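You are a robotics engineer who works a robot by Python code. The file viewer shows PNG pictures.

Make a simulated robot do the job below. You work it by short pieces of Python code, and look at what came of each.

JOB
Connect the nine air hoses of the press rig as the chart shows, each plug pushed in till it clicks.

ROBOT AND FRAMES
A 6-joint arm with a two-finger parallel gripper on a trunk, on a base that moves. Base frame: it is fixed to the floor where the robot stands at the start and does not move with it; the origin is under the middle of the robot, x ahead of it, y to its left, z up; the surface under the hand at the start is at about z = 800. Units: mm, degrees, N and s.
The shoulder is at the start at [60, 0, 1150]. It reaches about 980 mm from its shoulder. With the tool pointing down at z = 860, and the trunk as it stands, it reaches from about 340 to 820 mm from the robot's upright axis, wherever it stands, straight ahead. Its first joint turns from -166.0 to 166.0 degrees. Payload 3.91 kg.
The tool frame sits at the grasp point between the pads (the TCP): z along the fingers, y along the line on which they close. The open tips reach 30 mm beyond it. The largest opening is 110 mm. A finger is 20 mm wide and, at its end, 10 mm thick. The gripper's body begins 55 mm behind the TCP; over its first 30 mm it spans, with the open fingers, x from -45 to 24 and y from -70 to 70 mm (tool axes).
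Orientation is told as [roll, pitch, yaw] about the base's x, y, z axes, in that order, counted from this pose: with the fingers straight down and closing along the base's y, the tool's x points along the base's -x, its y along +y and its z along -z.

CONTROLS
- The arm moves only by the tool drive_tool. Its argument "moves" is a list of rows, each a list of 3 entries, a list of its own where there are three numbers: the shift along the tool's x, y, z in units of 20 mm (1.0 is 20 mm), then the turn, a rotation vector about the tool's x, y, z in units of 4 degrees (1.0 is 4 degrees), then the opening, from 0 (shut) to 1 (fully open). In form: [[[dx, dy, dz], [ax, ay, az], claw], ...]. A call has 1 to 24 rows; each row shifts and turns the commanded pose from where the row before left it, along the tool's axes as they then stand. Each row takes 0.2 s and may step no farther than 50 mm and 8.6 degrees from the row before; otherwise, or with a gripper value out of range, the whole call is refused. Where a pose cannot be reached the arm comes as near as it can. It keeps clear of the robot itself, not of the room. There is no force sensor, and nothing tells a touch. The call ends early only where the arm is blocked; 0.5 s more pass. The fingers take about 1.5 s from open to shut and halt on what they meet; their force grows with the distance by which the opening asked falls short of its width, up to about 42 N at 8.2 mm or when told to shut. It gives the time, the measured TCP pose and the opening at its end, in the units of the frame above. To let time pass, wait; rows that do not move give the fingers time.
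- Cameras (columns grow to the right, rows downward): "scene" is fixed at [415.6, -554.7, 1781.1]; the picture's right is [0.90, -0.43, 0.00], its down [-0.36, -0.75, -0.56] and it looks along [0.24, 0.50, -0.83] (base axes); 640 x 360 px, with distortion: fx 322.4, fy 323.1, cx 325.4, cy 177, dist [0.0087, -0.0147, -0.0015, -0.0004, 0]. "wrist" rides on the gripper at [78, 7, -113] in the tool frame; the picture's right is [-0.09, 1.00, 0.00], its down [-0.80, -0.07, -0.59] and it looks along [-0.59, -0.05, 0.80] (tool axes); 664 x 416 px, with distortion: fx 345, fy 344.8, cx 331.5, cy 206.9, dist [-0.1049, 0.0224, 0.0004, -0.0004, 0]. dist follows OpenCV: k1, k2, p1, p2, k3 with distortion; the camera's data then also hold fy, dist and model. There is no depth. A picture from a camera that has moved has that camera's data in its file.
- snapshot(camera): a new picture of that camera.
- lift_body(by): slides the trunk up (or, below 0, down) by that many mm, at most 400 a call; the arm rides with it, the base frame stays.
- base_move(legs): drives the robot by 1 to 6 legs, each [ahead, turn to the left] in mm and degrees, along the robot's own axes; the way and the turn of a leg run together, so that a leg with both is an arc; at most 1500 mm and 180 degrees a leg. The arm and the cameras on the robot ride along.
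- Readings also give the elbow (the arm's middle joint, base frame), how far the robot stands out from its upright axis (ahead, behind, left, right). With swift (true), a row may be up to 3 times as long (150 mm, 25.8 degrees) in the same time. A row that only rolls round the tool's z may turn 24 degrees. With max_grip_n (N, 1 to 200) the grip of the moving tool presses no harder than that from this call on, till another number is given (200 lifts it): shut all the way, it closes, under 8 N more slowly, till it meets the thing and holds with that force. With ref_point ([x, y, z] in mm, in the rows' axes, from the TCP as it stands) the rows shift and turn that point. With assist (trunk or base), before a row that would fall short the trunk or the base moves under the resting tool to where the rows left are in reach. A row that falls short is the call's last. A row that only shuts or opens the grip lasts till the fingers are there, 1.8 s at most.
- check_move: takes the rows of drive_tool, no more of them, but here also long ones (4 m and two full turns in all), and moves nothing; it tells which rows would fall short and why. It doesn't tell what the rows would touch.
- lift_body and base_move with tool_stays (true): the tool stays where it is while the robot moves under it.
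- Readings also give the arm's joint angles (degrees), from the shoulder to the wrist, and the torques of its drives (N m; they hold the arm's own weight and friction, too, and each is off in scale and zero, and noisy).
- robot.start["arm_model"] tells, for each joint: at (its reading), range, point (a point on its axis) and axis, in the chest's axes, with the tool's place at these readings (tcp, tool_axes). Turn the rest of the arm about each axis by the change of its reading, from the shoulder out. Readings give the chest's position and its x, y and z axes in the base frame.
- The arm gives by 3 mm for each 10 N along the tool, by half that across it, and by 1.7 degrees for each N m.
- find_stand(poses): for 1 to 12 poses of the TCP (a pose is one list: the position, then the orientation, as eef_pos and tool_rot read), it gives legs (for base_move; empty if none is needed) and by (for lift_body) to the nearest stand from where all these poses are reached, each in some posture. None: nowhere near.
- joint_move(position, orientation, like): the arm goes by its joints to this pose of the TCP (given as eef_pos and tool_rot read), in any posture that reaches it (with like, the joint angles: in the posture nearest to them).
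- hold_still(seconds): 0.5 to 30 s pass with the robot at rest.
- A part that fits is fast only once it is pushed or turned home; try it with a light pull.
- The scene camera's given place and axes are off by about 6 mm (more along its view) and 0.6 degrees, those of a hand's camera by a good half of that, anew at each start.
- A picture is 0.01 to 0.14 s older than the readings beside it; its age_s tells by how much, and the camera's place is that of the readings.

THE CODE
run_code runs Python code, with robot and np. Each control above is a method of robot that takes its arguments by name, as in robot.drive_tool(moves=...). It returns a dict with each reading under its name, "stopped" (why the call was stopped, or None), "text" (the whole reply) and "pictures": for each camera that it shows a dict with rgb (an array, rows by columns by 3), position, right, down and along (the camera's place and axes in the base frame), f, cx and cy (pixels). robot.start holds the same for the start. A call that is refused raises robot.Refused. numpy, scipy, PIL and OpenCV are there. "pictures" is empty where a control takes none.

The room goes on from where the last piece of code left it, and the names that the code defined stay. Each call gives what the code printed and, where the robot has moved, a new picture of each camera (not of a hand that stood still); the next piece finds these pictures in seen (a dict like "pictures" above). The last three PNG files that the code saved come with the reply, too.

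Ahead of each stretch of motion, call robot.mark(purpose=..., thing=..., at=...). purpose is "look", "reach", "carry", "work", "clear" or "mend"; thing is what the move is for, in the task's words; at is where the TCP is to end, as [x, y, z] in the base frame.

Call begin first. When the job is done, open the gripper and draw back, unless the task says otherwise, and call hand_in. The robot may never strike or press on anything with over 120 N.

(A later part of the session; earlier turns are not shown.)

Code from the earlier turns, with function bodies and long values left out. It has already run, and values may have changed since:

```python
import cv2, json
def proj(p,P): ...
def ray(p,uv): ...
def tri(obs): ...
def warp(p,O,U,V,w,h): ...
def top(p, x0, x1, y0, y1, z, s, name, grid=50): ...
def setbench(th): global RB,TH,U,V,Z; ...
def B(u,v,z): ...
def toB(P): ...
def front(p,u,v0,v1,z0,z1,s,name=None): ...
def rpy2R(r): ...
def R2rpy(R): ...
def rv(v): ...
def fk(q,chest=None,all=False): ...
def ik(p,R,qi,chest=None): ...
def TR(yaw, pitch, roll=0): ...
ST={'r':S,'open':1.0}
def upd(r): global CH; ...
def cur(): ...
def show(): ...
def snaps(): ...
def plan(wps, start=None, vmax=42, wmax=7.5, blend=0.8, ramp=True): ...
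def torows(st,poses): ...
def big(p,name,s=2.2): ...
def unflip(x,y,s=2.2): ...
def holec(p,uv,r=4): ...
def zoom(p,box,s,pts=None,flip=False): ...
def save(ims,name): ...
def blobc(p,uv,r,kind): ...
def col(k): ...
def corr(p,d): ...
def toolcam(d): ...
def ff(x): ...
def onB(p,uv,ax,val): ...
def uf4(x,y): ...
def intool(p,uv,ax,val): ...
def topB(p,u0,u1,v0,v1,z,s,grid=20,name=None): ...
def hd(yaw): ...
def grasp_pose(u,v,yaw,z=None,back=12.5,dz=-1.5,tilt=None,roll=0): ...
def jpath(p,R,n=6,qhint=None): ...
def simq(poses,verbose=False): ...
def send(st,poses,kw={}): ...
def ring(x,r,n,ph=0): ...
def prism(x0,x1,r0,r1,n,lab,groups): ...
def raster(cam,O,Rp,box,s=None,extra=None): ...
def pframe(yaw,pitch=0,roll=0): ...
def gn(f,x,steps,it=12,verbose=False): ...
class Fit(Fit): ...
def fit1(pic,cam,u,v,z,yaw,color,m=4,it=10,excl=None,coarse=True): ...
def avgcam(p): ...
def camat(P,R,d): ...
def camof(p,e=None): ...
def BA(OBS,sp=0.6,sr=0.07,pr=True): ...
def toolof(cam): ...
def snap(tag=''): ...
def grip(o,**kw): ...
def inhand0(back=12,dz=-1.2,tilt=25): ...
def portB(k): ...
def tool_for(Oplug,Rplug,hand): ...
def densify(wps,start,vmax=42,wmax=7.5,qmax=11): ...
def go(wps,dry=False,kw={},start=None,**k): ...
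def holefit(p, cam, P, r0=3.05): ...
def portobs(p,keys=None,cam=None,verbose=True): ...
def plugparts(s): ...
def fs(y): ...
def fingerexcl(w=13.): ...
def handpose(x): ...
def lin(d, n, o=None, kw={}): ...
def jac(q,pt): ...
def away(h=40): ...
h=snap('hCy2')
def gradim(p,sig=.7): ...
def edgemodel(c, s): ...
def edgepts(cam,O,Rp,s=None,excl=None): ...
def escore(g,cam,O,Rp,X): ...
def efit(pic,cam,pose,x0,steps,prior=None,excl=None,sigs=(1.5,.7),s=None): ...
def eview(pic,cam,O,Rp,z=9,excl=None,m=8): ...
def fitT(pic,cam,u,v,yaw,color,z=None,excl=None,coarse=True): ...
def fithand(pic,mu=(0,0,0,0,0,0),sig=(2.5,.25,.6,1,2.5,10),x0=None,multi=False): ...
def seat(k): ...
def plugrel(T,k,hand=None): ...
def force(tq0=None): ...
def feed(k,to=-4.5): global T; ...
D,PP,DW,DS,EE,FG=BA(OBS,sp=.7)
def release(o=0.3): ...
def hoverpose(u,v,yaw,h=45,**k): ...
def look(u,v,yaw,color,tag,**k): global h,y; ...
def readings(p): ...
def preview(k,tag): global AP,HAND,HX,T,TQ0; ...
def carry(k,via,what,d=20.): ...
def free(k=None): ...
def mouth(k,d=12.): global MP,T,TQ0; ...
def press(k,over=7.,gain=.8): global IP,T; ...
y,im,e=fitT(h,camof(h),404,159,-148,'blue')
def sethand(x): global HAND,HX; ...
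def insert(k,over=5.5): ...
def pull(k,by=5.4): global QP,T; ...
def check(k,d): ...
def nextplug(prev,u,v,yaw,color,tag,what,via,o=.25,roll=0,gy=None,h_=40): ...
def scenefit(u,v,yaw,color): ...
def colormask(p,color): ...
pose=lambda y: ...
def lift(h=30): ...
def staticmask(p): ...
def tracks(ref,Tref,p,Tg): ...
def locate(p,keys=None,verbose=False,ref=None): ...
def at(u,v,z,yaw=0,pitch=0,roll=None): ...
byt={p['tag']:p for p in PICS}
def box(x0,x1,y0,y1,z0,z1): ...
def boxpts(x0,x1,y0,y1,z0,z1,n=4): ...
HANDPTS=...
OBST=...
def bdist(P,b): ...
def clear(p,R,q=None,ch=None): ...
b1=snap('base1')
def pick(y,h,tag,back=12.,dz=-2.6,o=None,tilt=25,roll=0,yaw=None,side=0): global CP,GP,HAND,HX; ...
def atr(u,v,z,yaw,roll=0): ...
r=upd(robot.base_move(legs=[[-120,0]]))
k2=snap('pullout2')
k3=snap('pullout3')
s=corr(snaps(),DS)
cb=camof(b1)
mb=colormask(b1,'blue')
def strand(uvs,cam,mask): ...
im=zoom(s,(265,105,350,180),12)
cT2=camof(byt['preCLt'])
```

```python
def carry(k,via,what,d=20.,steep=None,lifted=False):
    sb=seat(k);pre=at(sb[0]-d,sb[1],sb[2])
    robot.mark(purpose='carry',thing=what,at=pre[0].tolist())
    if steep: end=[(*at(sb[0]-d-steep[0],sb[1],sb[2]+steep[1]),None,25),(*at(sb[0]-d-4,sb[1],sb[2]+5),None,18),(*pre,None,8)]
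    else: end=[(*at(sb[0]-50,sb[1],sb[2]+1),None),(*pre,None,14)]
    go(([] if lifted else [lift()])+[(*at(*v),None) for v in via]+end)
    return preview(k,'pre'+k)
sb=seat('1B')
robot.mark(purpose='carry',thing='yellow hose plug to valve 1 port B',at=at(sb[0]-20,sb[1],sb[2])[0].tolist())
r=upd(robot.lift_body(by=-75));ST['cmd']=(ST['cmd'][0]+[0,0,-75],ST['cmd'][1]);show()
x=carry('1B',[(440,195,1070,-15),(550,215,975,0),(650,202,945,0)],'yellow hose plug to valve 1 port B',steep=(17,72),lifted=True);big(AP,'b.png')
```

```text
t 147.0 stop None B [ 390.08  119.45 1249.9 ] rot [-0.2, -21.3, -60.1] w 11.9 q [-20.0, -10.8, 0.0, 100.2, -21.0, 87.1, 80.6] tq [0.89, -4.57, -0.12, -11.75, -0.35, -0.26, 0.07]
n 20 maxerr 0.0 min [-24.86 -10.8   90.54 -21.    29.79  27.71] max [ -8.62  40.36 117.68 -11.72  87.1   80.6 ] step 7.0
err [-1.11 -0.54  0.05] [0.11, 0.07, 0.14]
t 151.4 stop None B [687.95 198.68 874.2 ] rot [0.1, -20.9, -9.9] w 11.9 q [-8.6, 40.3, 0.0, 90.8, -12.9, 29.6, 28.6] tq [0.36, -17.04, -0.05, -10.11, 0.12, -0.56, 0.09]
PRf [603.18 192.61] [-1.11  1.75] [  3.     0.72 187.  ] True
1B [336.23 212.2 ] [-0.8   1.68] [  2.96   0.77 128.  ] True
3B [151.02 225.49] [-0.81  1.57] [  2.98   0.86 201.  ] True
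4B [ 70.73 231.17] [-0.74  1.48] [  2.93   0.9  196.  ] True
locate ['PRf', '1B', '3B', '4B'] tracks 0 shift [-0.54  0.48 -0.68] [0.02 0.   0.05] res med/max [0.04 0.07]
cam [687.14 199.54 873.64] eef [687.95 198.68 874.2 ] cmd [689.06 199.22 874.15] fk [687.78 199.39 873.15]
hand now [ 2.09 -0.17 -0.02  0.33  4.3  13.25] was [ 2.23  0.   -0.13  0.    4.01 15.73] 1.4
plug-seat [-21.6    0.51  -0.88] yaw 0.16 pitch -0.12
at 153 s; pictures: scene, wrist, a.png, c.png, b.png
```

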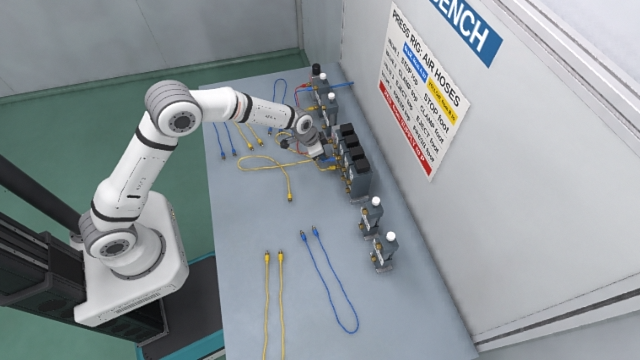

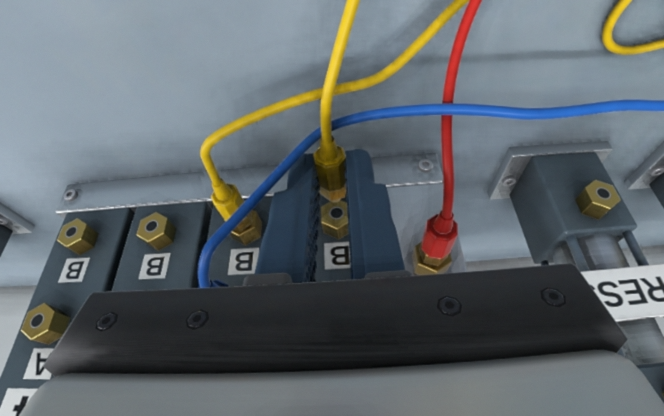

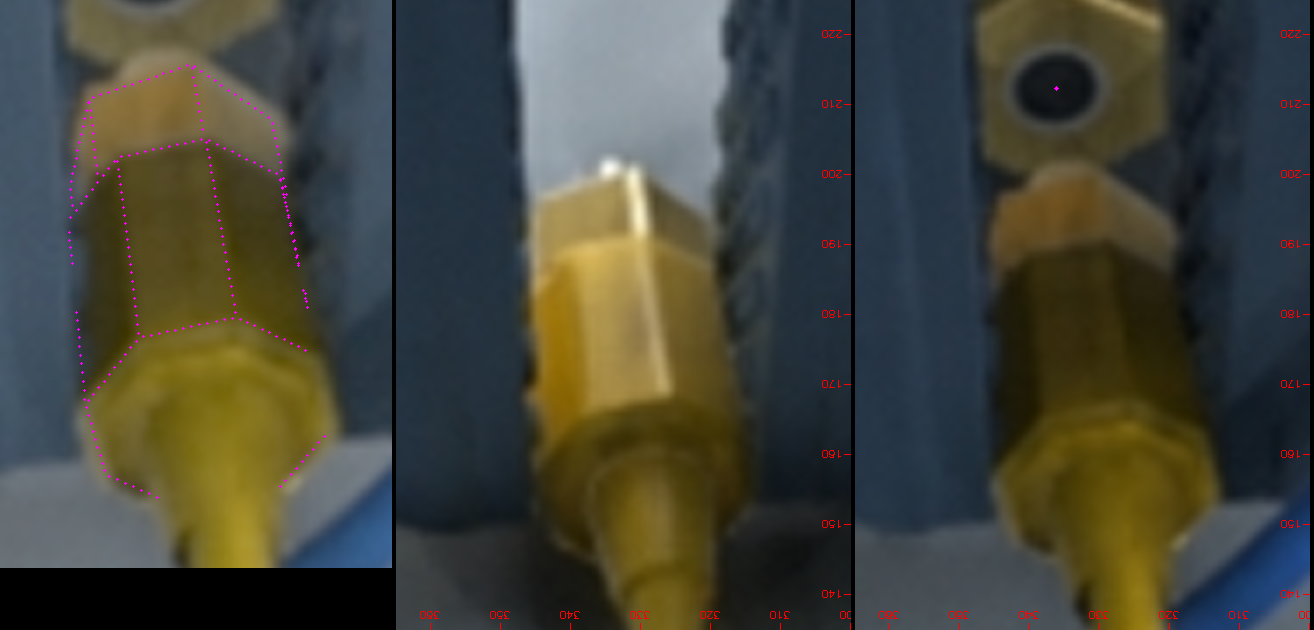

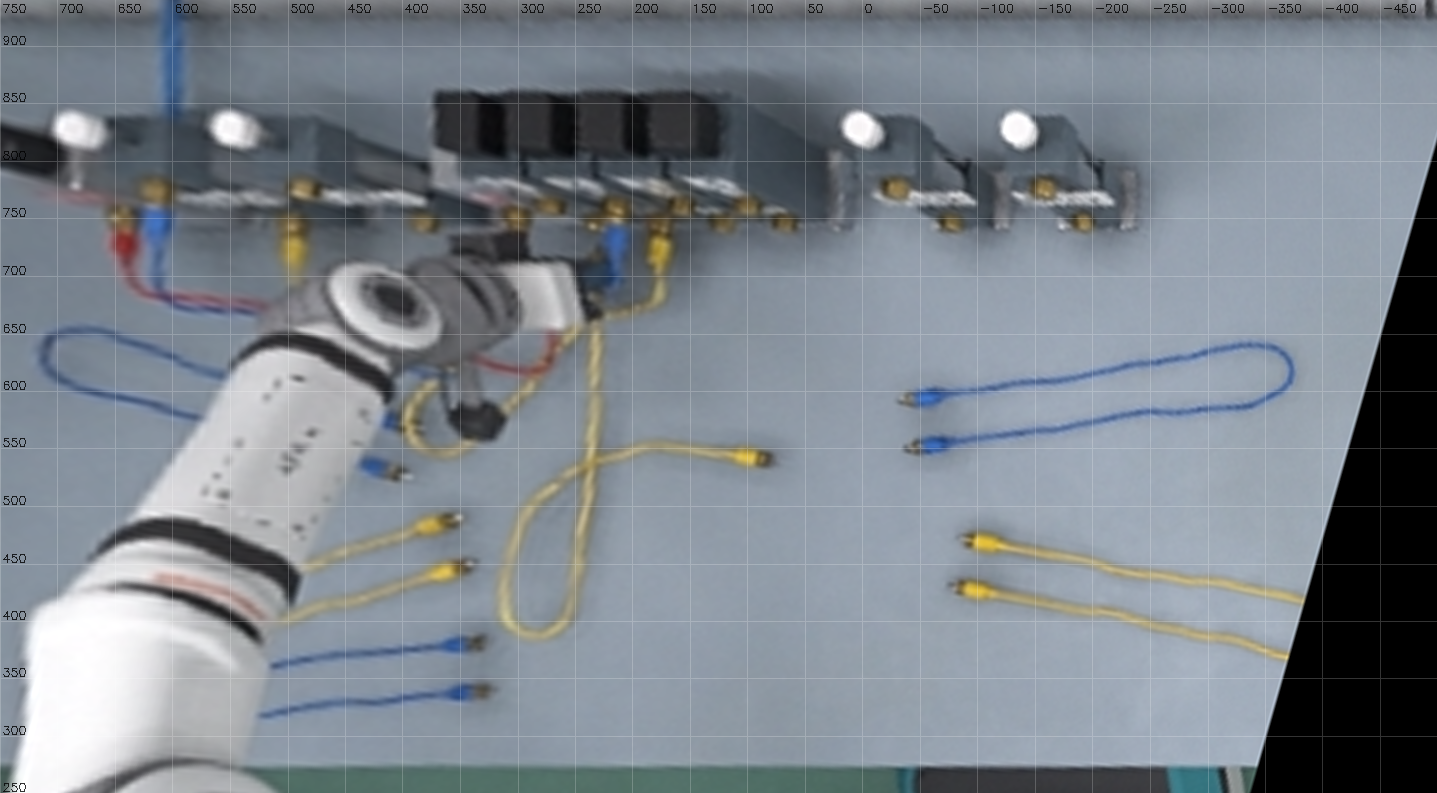

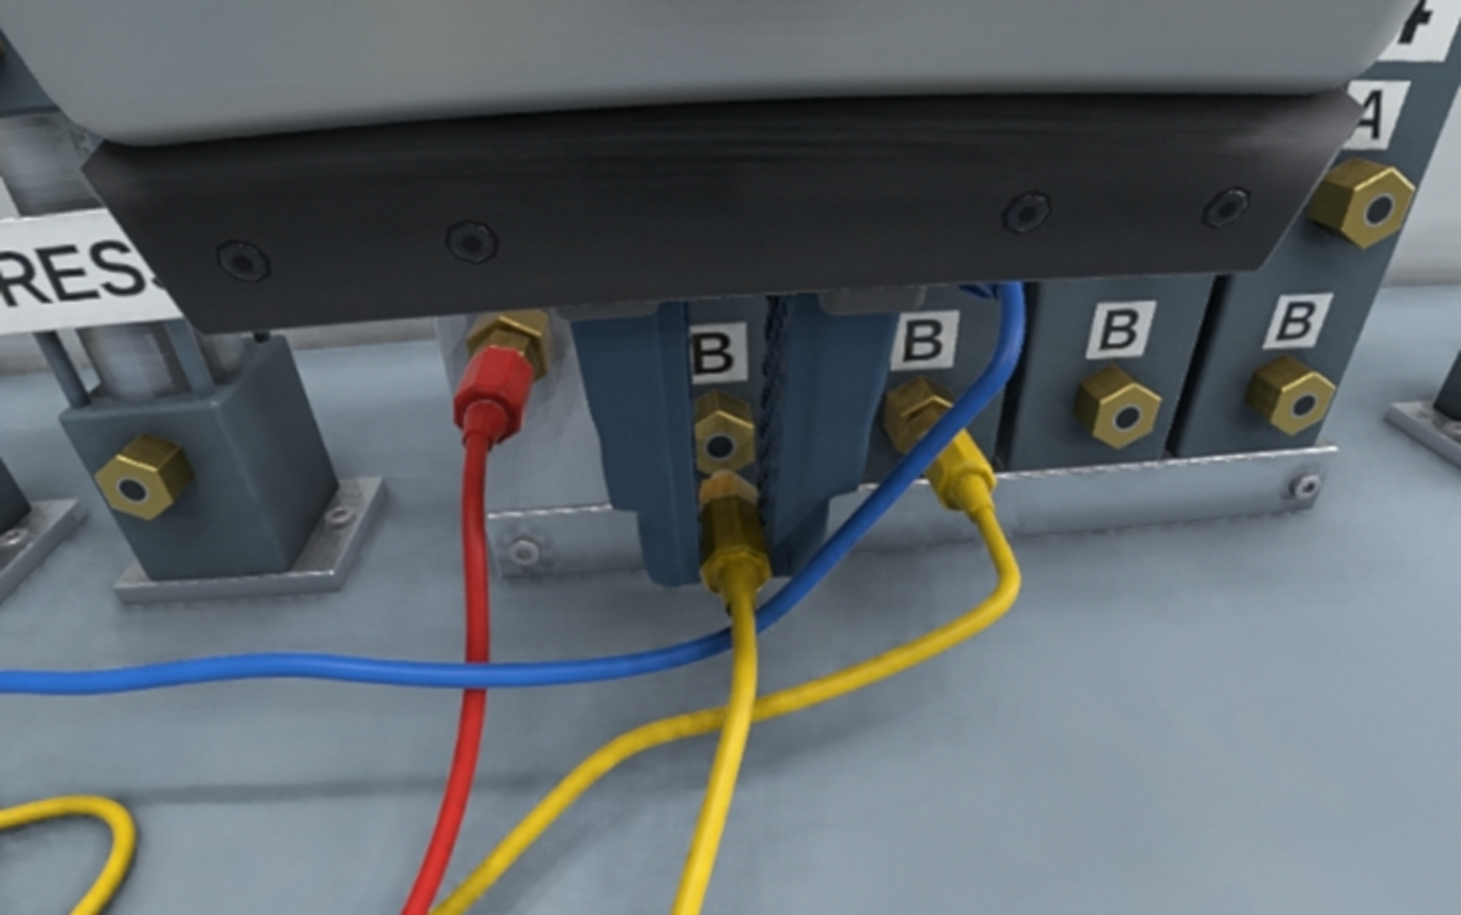

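```python
insert('1B')
```

```text
err [ 0.24 -0.   -0.15] [-0.04, -0.21, -0.4]
t 154.2 stop None B [697.3  199.21 874.  ] rot [0.0, -21.2, -10.4] w 11.9 q [-8.4, 41.2, 0.0, 89.1, -13.4, 30.2, 29.3] tq [1.51, -17.42, -0.1, -10.84, -0.06, -0.61, 0.07]
locate ['PRf', '3B', '4B'] tracks 59 shift [-0.41 -0.1   0.05] [-0.01 -0.06 -0.09] res med/max [0.19 1.14]
plug-seat [-12.58  -0.39  -0.34] yaw -0.34 pitch 0.17
err [-5.73  1.5   0.92] [-0.01, 1.01, 0.13]
t 156.2 stop None B [708.83 200.63 874.5 ] rot [-0.2, -20.0, -9.8] w 12.2 q [-8.0, 43.2, 0.0, 85.0, -11.2, 33.4, 26.1] tq [3.99, -18.71, 0.07, -19.24, -1.04, -5.06, 0.06]
force [22.82  2.58 -2.77]
locate ['PRf', '3B', '4B'] tracks 56 shift [0.01 0.11 0.84] [-0.05 -0.13  0.06] res med/max [0.48 3.36]
plug-seat [-1.57  0.32  0.43] yaw 0.16 pitch -0.97
err [5.45 0.03 1.82] [-0.1, -0.6, 0.2]
t 157.1 stop None B [707.97 199.16 874.8 ] rot [0.0, -21.6, -9.8] w 12.2 q [-8.1, 42.2, 0.0, 87.2, -12.9, 30.5, 27.9] tq [0.01, -16.23, 0.07, -6.34, 0.47, 1.17, 0.07]
force [-9.63 -0.36 -0.15]
locate ['PRf', '3B', '4B'] tracks 56 shift [-0.01  0.17 -0.57] [-0.  -0.1  0. ] res med/max [0.4 2.6]
plug-seat [-1.59  0.33  0.32] yaw 0.18 pitch 0.72
HOLDS 1B
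at 157 s; pictures: scene, wrist, a.png
```

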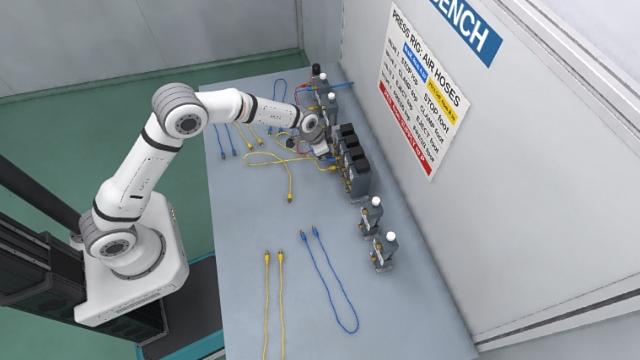

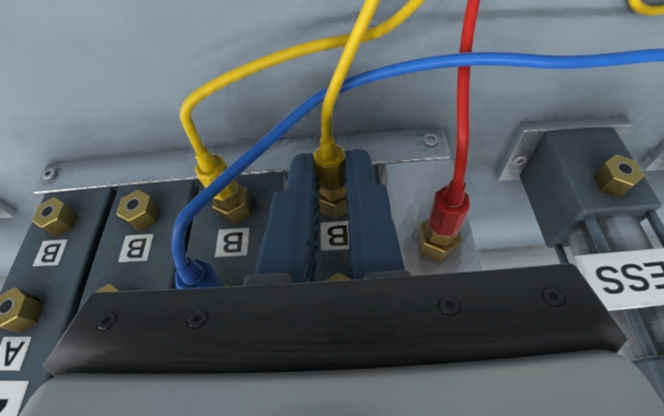

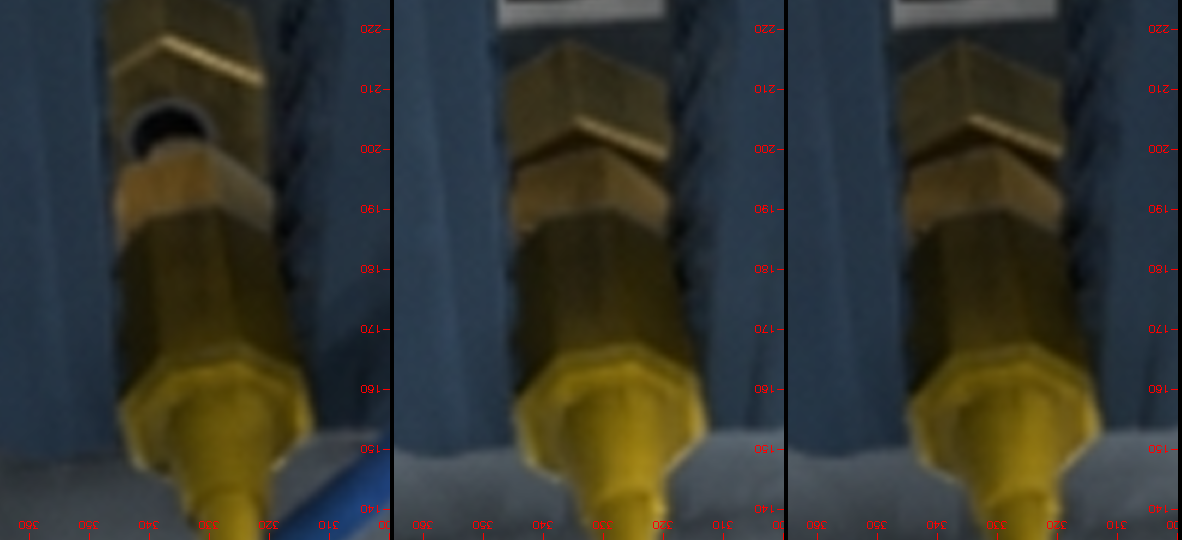

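```python
s=corr(snaps(),DS); topB(s,250,940,-500,750,806,1.15,50,'c.png')
print(scenefit(541,80,-97,'yellow'))
import inspect
```

```text
scene [ 538.71   81.96 -106.21] 5.5
[ 538.71   81.96 -106.21]
at 157 s; pictures: c.png
```

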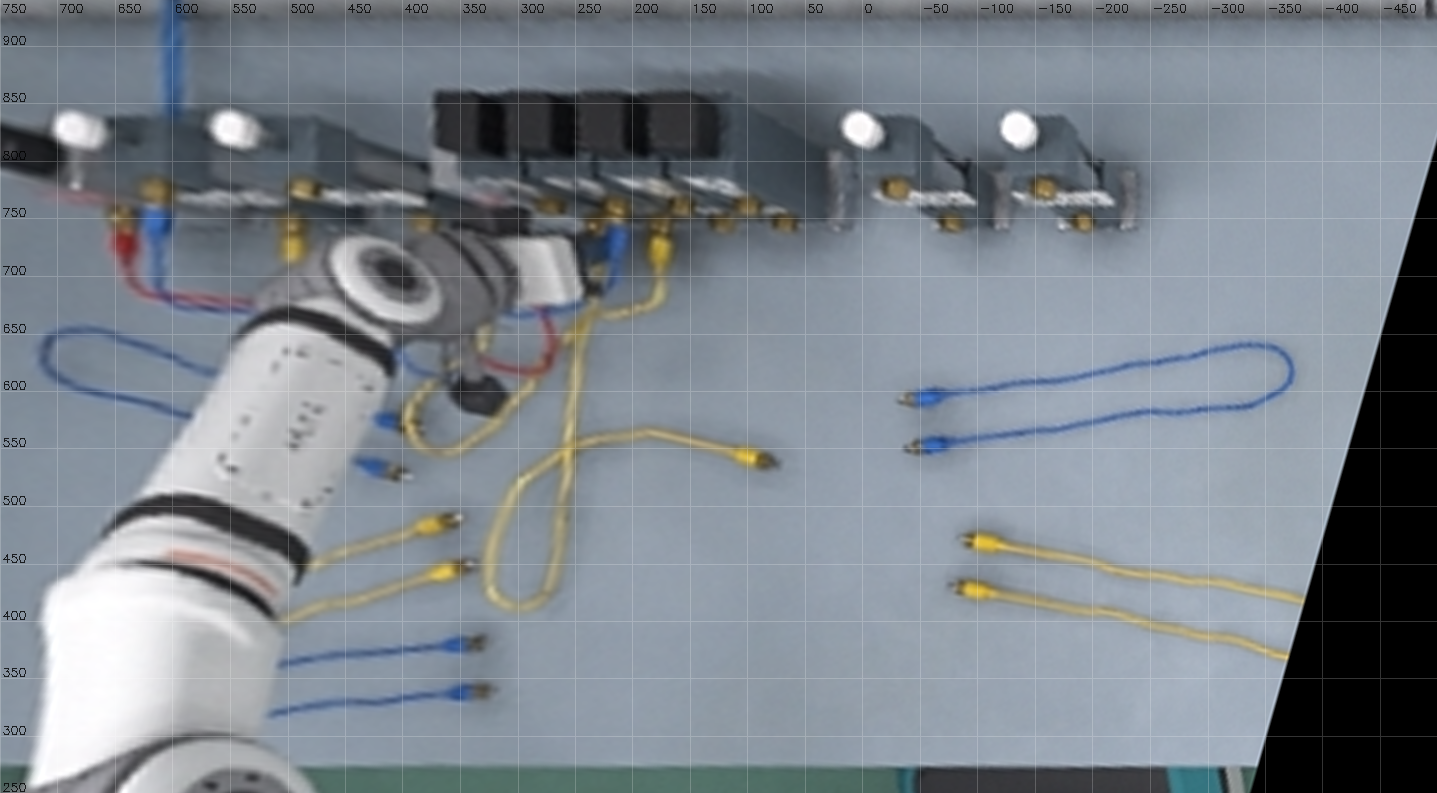

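```python
nextplug('1B',538.7,82,-106.2,'yellow','STf','second plug of the yellow hose from V1 B',[(620,160,945,-45,22)])
```

```text
n 20 maxerr 0.0 min [-12.78  30.24  87.2  -29.03  30.5   27.9 ] max [ -8.1   42.2   99.34 -12.72  62.56 141.1 ] step 10.0
err [ 0.87 -0.11 -1.06] [-0.37, 0.06, 0.26]
t 157.8 stop None B [708.04 199.38 873.1 ] rot [-0.4, -21.0, -9.6] w 27.9 q [-8.1, 42.7, 0.0, 86.2, -12.7, 31.8, 27.6] tq [1.21, -17.86, -0.02, -11.04, 0.19, -0.37, 0.02]
n 20 maxerr 0.0 min [-12.76  30.3   86.2  -29.    31.61  27.6 ] max [ -8.1   42.7   99.26 -12.42  62.58 141.06] step 10.0
err [ 1.48 -0.8   2.03] [-0.06, 0.33, 0.07]
t 162.3 stop None B [551.51 120.19 868.7 ] rot [-0.3, -25.2, -116.0] w 27.9 q [-10.4, 37.6, 0.0, 98.6, -22.7, 61.7, 140.5] tq [1.11, -16.44, 0.0, -9.32, -0.1, 0.29, 0.0]
plug [ 537.52   80.75 -106.75   67.58] 1.54
cam [551.15 121.82 866.47] eef [551.51 120.19 868.7 ] cmd [550.03 120.99 866.67] fk [552.51 119.17 867.42]
at 162 s; pictures: scene, wrist, b.png, a.png
```

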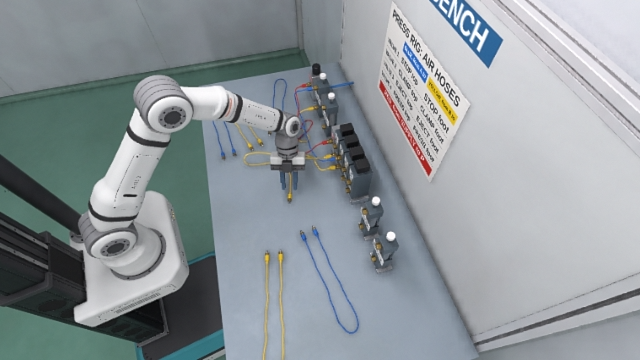

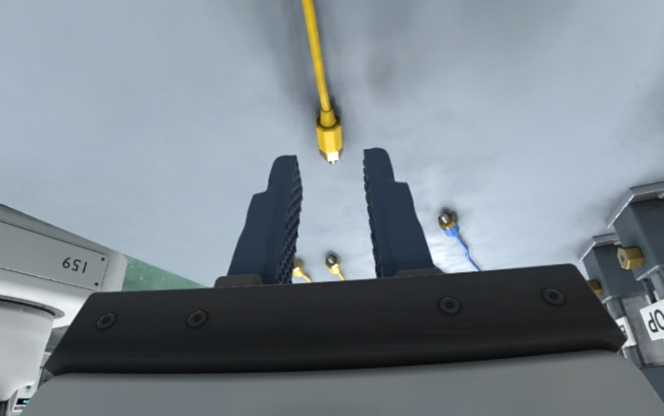

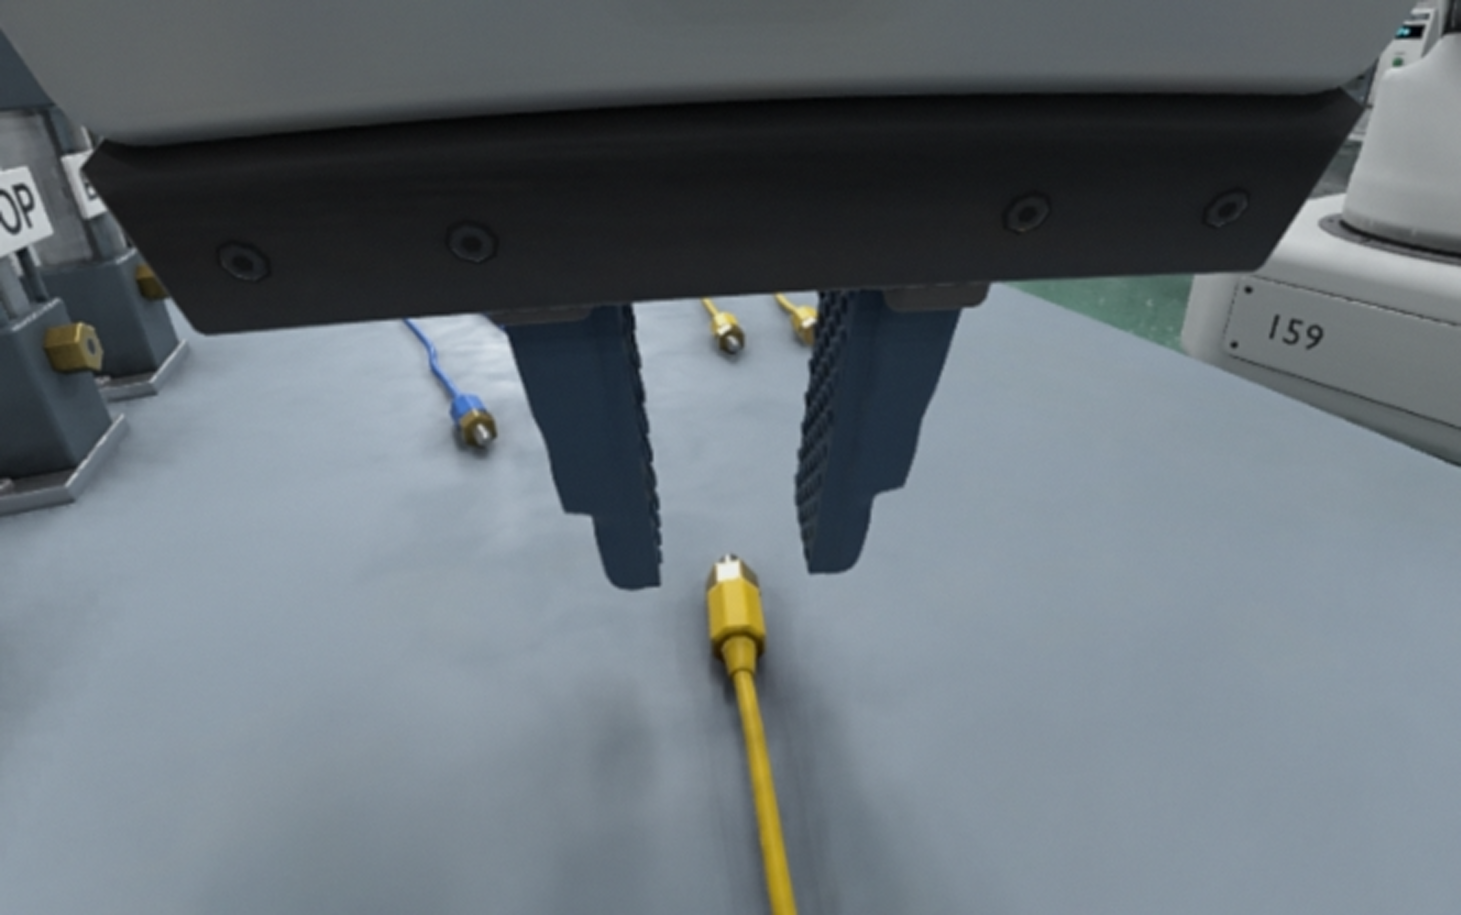

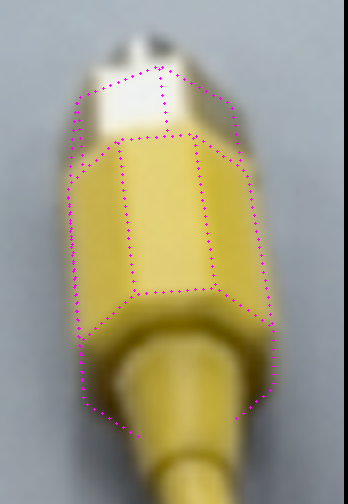

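```python
robot.mark(purpose='reach',thing='second plug of the yellow hose from V1 B',at=grasp_pose(y[0],y[1],y[2],back=12,dz=-2.6)[0].tolist())
im=pick(y,h,'STf')
```

```text
[('white/valves', 124.7), ('cam/Pblock', 125.6), ('cam/valves', 126.9), ('rail/valves', 131.0), ('white/sol', 140.5), ('cam/sol', 140.8)]
n 6 maxerr 0.0 min [-10.48  37.6   98.6  -24.43  55.97 140.5 ] max [ -9.04  39.79 102.02 -22.7   61.7  142.77] step 1.6
err [ 0.71 -0.08  2.48] [-0.13, -0.04, 0.09]
t 164.4 stop None B [544.91 102.89 832.3 ] rot [0.1, -25.1, -116.7] w 11.7 q [-8.9, 39.8, 0.0, 101.8, -24.7, 56.2, 142.6] tq [1.68, -14.57, 0.01, -8.39, -0.29, 0.04, 0.06]
cam [544.75 103.68 830.88] eef [544.91 102.89 832.3 ] cmd [544.2  102.97 829.82] fk [546.29 102.87 831.35]
dtq [ 0.57  1.87  0.01  0.93 -0.19 -0.25  0.06]
hand [ 1.85 -0.06 -0.48  0.14  1.67 67.29] 1.43
at 164 s; pictures: scene, wrist, b.png
```

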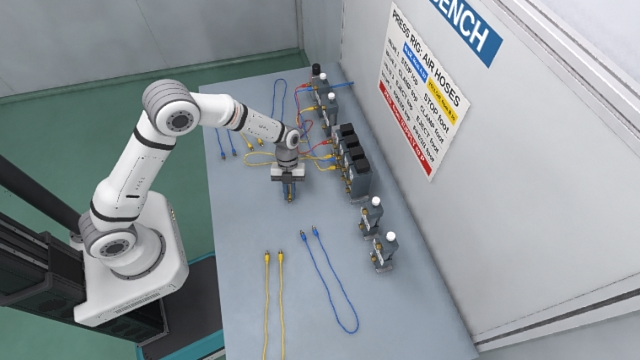

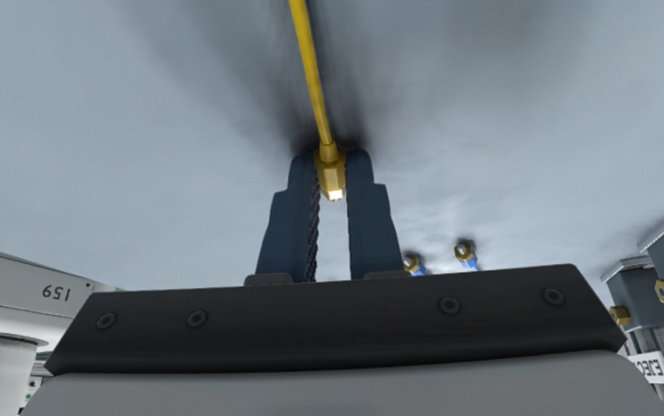

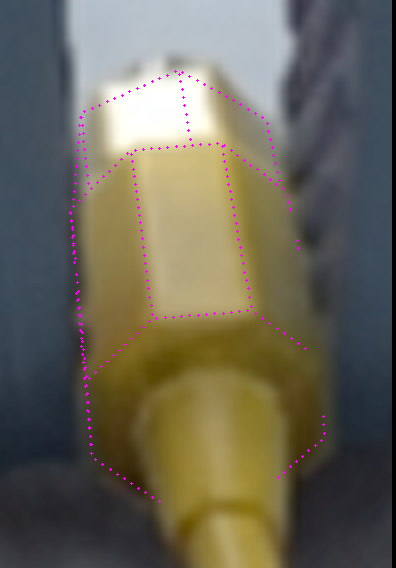

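```python
def drycarry(k,via,d=20.,steep=None):
    sb=seat(k);pre=at(sb[0]-d,sb[1],sb[2])
    if steep: end=[(*at(sb[0]-d-steep[0],sb[1],sb[2]+steep[1]),None,25),(*at(sb[0]-d-4,sb[1],sb[2]+5),None,18),(*pre,None,8)]
    else: end=[(*at(sb[0]-50,sb[1],sb[2]+1),None),(*pre,None,14)]
    poses=go([lift()]+[(*at(*v),None) for v in via]+end+[(*at(*sb),None)],dry=True)
    q=np.array(ST['r']['joint angles']);worst=[]
    for p,R,o in poses:
        q,e=ik(p,R,q);c=clear(p,R);worst.append(c[0])
    print('end q',q,clear(*at(*sb)));print(worst)
drycarry('STf',[(600,10,850,-55),(650,-75,853,-12)])
print(OBST.keys(),HANDPTS.keys())
```

```text
n 25 maxerr 0.0 min [ -8.9   28.8   93.18 -39.88  16.14 -21.6 ] max [ 21.16  39.8  113.29  12.22  57.46 142.6 ] step 11.4
end q [ 20.48  39.51   0.    93.18   9.95  24.66 -18.7 ] [('plug/ST', 0.0), ('tips/ST', 9.5), ('motor/ST', 10.0), ('fing/STl', 19.0), ('tips/STl', 19.0), ('motor/STl', 20.3)]
[('white/valves', 124.7), ('white/valves', 124.7), ('white/valves', 124.8), ('white/valves', 125.7), ('white/valves', 127.4), ('white/valves', 123.2), ('white/valves', 119.6), ('rail/valves', 116.8), ('rail/valves', 114.0), ('rail/valves', 111.3), ('rail/valves', 109.0), ('rail/valves', 107.3), ('plug/STl', 105.9), ('plug/STl', 99.0), ('plug/ST', 93.0), ('plug/ST', 87.6), ('plug/ST', 83.4), ('plug/ST', 78.0), ('plug/ST', 69.3), ('plug/ST', 59.2), ('plug/ST', 47.4), ('plug/ST', 33.9), ('plug/ST', 18.5), ('plug/ST', 2.1), ('plug/ST', 0.0)]
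dict_keys(['valves', 'sol', 'Pblock', 'wall', 'CL', 'CLk', 'PR', 'PRk', 'ST', 'STk', 'EJ', 'EJk', 'STl']) dict_keys(['white', 'rail', 'motor', 'cam', 'fing', 'tips', 'plug'])
at 164 s; pictures: none, as the robot has not moved
```

```python
x=carry('STf',[(610,5,850,-55),(660,-78,853,-12)],'yellow hose from V1 B to STOP foot')
```

```text
n 24 maxerr 0.0 min [ -8.9   29.81  97.51 -38.93  17.01 -21.34] max [ 21.18  39.8  111.42  12.23  57.43 142.6 ] step 11.3
err [1.13 0.68 0.84] [0.01, -0.47, -0.06]
t 169.5 stop None B [689.52 -94.7  874.3 ] rot [0.1, -23.8, -10.1] w 11.7 q [20.8, 37.2, 0.0, 97.5, 11.6, 22.3, -20.6] tq [0.94, -16.75, 0.06, -10.1, 0.26, -0.61, 0.03]
STf [334.47 204.12] [-1.32 -0.97] [  2.69   5.7  127.  ] False
EJf [139.11 218.22] [-1.53 -1.53] [  2.99   0.69 197.  ] True
4B [593.23 184.07] [-0.79 -1.95] [  2.99   0.82 193.  ] True
locate ['EJf', '4B'] tracks 0 shift [0.81 0.6  0.66] [ 0.03 -0.01 -0.01] res med/max [0.02 0.03]
cam [688.8  -94.67 874.42] eef [689.52 -94.7  874.3 ] cmd [688.39 -95.38 873.46] fk [690.41 -94.79 874.59]
hand now [ 1.5  -0.26 -0.43 -0.17  1.83 67.51] was [ 1.85  0.   -0.48  0.    1.67 67.29] 1.37
plug-seat [-18.57   1.08   1.38] yaw -0.04 pitch 0.27
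at 170 s; pictures: scene, wrist, a.png, c.png
```

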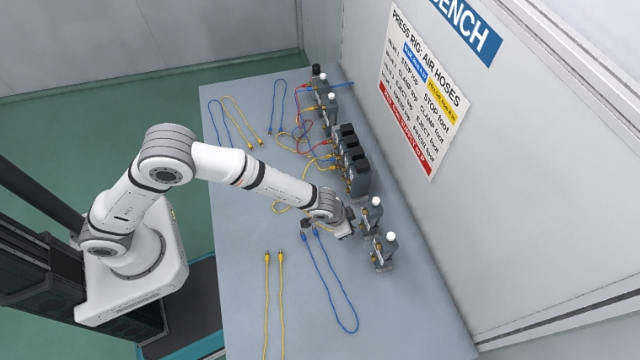

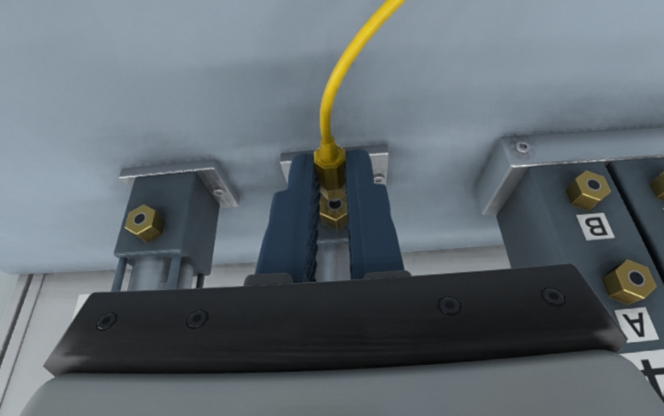

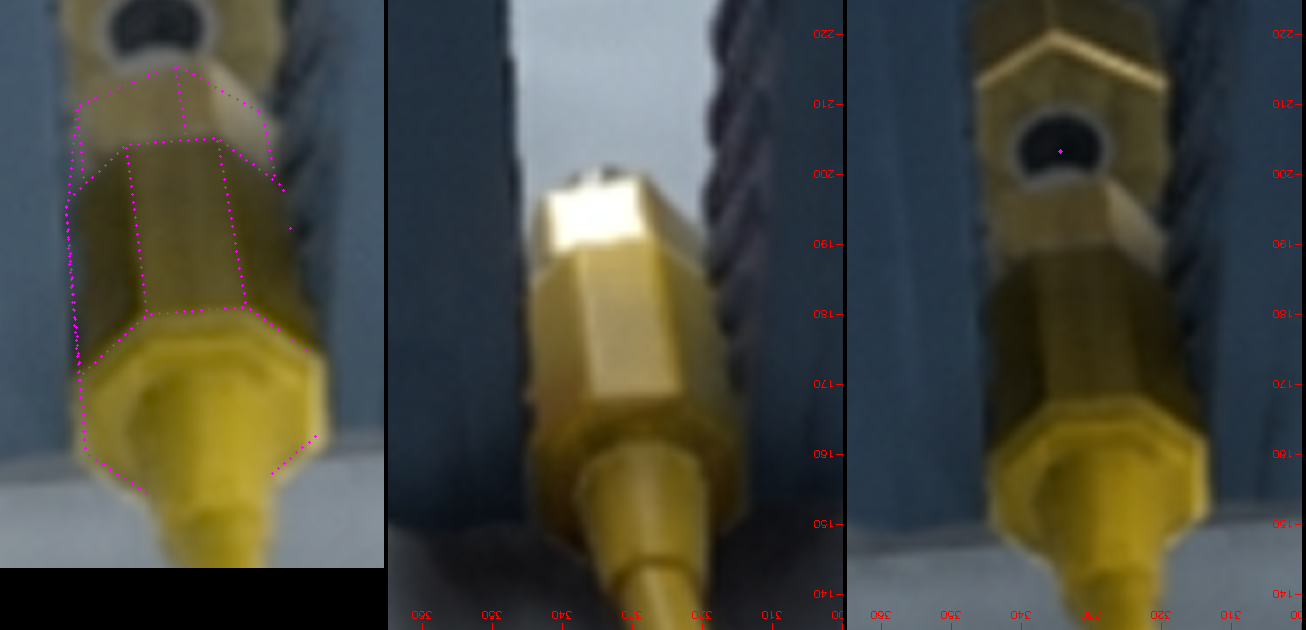

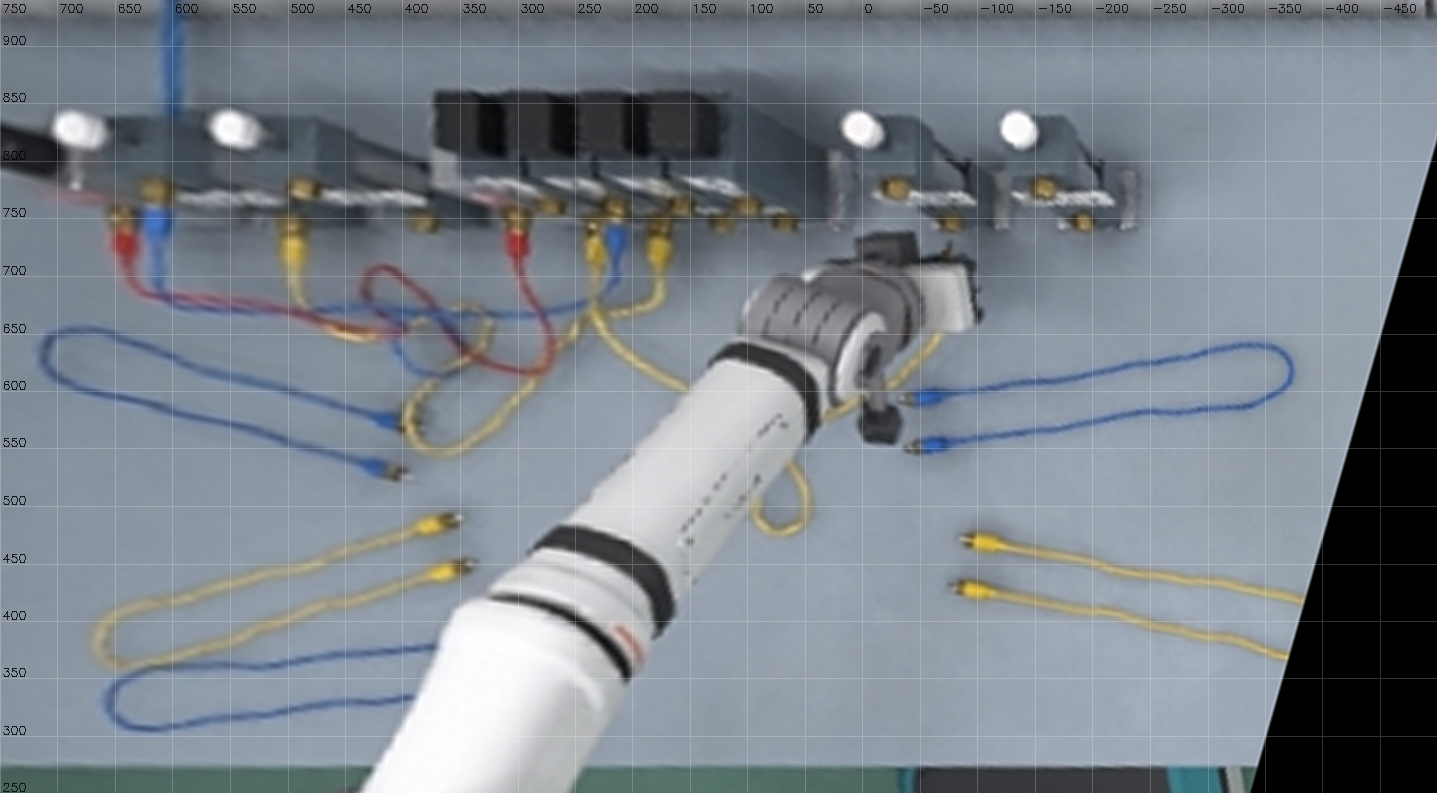

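```python
ims=[];res=[]
for r in (22.5,67.5,112.5,157.5):
    x,im,e=fithand(AP,mu=[.8,0,-.5,0,1,r],sig=(2.5,.2,.3,1,2.5,6));print(r,x,e);ims.append(im);res.append((e,x))
save(ims,'a.png')
```

```text
22.5 [ 1.24 -0.21 -0.41 -0.03  1.42 21.84] 1.3787893845395311
67.5 [ 1.22 -0.26 -0.38 -0.19  1.45 67.47] 1.372760985508697
112.5 [  1.29  -0.25  -0.4   -0.17   1.54 112.72] 1.3459795413314908
157.5 [  1.39  -0.31  -0.35  -0.24   1.83 156.89] 1.3296640178782229
at 170 s; pictures: a.png
```

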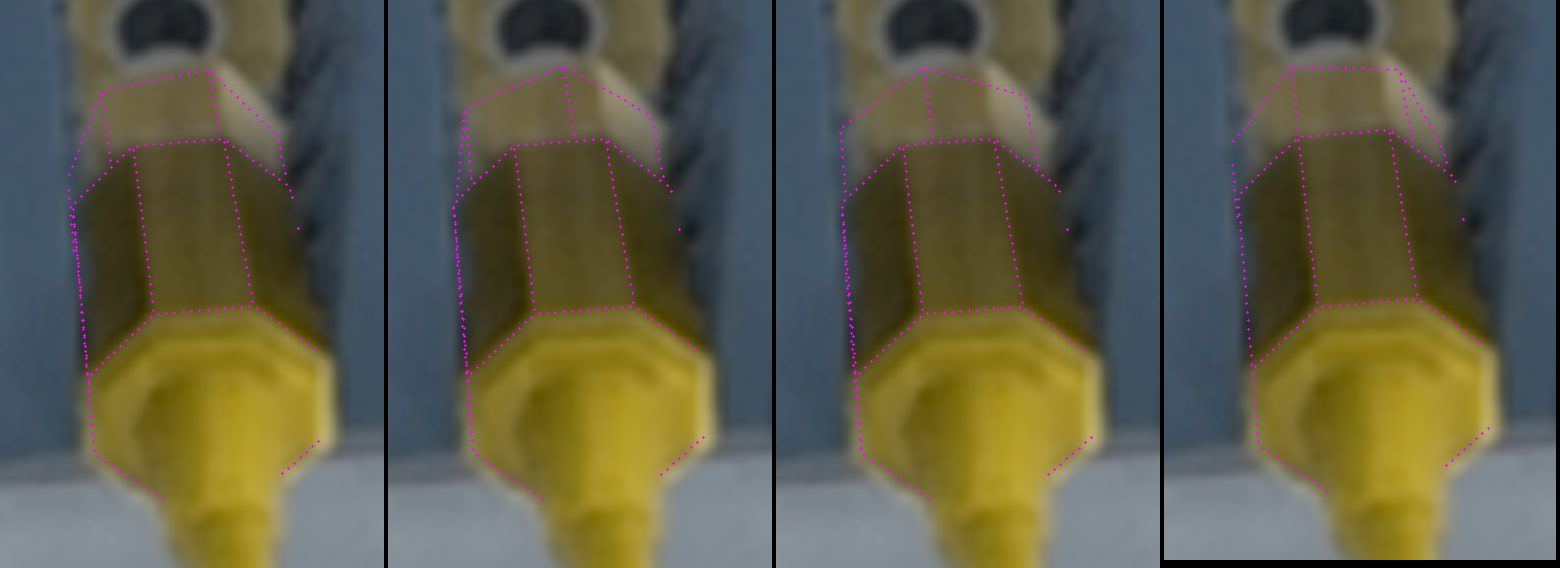

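```python
sethand(res[0][1]);insert('STf')
```

```text
err [-0.56 -1.17 -2.47] [0.05, -0.23, -0.06]
t 170.4 stop None B [696.34 -96.55 870.8 ] rot [0.1, -23.8, -10.1] w 11.7 q [20.8, 38.1, 0.0, 96.2, 11.4, 22.7, -20.3] tq [1.19, -16.81, -0.15, -10.57, 0.35, -0.58, -0.01]
locate ['EJf', '4B'] tracks 55 shift [-0.26  0.23  0.52] [ 0.05 -0.03  0.02] res med/max [0.21 8.98]
plug-seat [-13.03  -0.3   -0.99] yaw -0.04 pitch 0.15
err [-7.16 -0.71  1.43] [0.22, 1.27, 0.1]
t 172.5 stop None B [707.24 -96.15 874.  ] rot [0.0, -22.3, -9.9] w 11.7 q [20.4, 40.1, 0.0, 91.9, 9.0, 26.5, -17.9] tq [2.06, -18.69, 0.01, -19.28, 0.36, -4.87, 0.09]
force [20.57 -4.66 -1.69]
locate ['EJf', '4B'] tracks 51 shift [ 0.45  0.45 -0.1 ] [ 0.07 -0.09  0.09] res med/max [ 0.6  36.17]
plug-seat [-1.42  0.23 -0.32] yaw 0.21 pitch -1.29
err [ 5.22 -0.7   1.53] [-0.23, -0.28, 0.42]
t 173.4 stop None B [707.85 -96.14 873.5 ] rot [-0.2, -23.9, -9.5] w 11.7 q [20.6, 39.2, 0.0, 93.9, 10.8, 23.7, -20.0] tq [4.08, -16.04, 0.03, -5.74, -0.4, 1.25, 0.1]
force [-11.29  -2.79   0.79]
locate ['EJf', '4B'] tracks 51 shift [-0.15  0.08 -0.68] [ 0.07 -0.04  0.06] res med/max [0.51 8.22]
plug-seat [-1.84  0.14 -0.37] yaw 0.45 pitch 0.29
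HOLDS STf
at 173 s; pictures: scene, wrist, a.png
```

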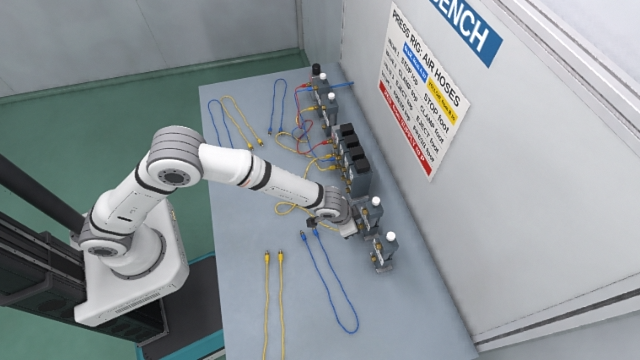

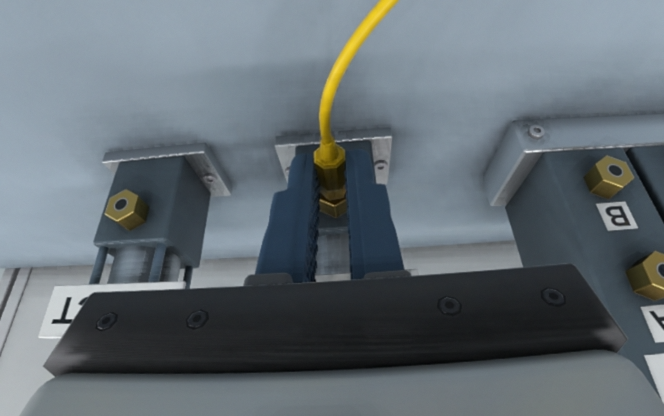

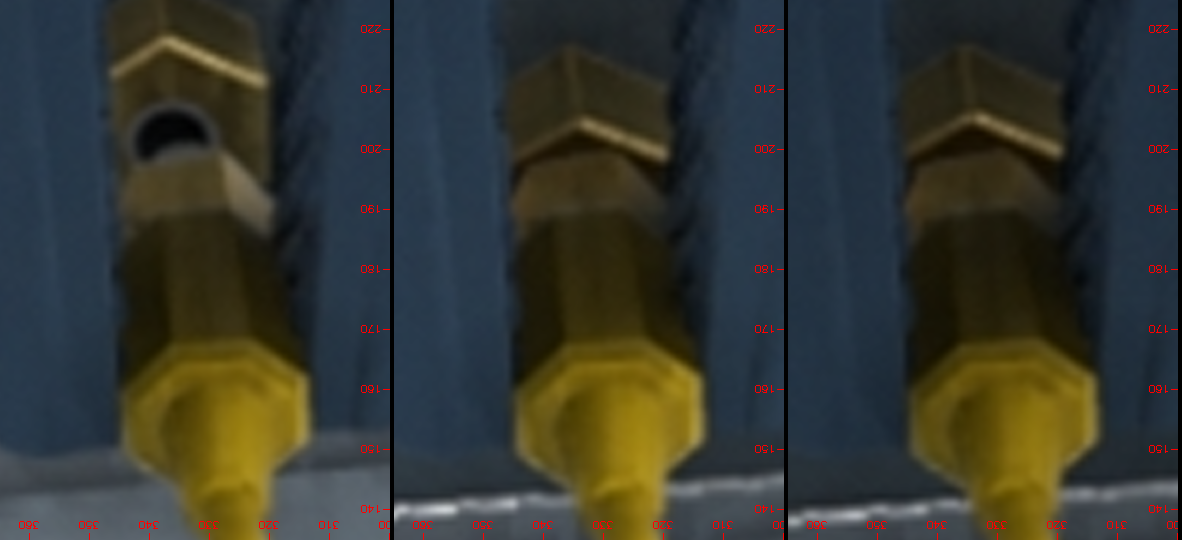

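```python
f=scenefit(470.7,-95,80,'yellow')
nextplug('STf',f[0],f[1],f[2],'yellow','EJf','first plug of the right yellow hose',[(600,-115,925,40,22)],o=.25)
```

```text
scene [470.53 -94.88  79.5 ] 6.0
n 17 maxerr 0.0 min [  20.6    25.31   93.9    10.58   23.7  -134.87] max [ 40.5   39.2  118.68  33.9   49.42 -19.47] step 10.5
err [ 1.67 -1.03 -0.37] [0.01, 0.08, -0.1]
t 174.1 stop None B [708.61 -96.42 872.4 ] rot [0.0, -23.5, -10.1] w 27.7 q [20.6, 39.6, 0.0, 93.2, 10.1, 24.5, -18.8] tq [0.92, -16.94, 0.08, -10.84, 0.18, -0.49, 0.06]
n 17 maxerr 0.0 min [  20.43   25.13   93.2    10.1    24.25 -134.81] max [ 40.37  39.6  118.94  33.91  49.31 -18.8 ] step 11.1
err [ 1.23 -1.73  1.33] [-0.28, 0.1, 0.3]
t 178.1 stop None B [ 464.36 -136.54  868.  ] rot [0.0, -24.7, 69.8] w 27.7 q [40.4, 27.2, 0.0, 118.3, 31.8, 48.1, -134.5] tq [0.71, -13.19, -0.04, -8.06, 0.39, 0.41, 0.02]
plug [471.26 -93.41  78.7    0.16] 1.57
cam [ 464.56 -137.7   866.9 ] eef [ 464.36 -136.54  868.  ] cmd [ 463.13 -134.8   866.67] fk [ 464.83 -138.31  868.08]
at 178 s; pictures: scene, wrist, b.png, a.png
```

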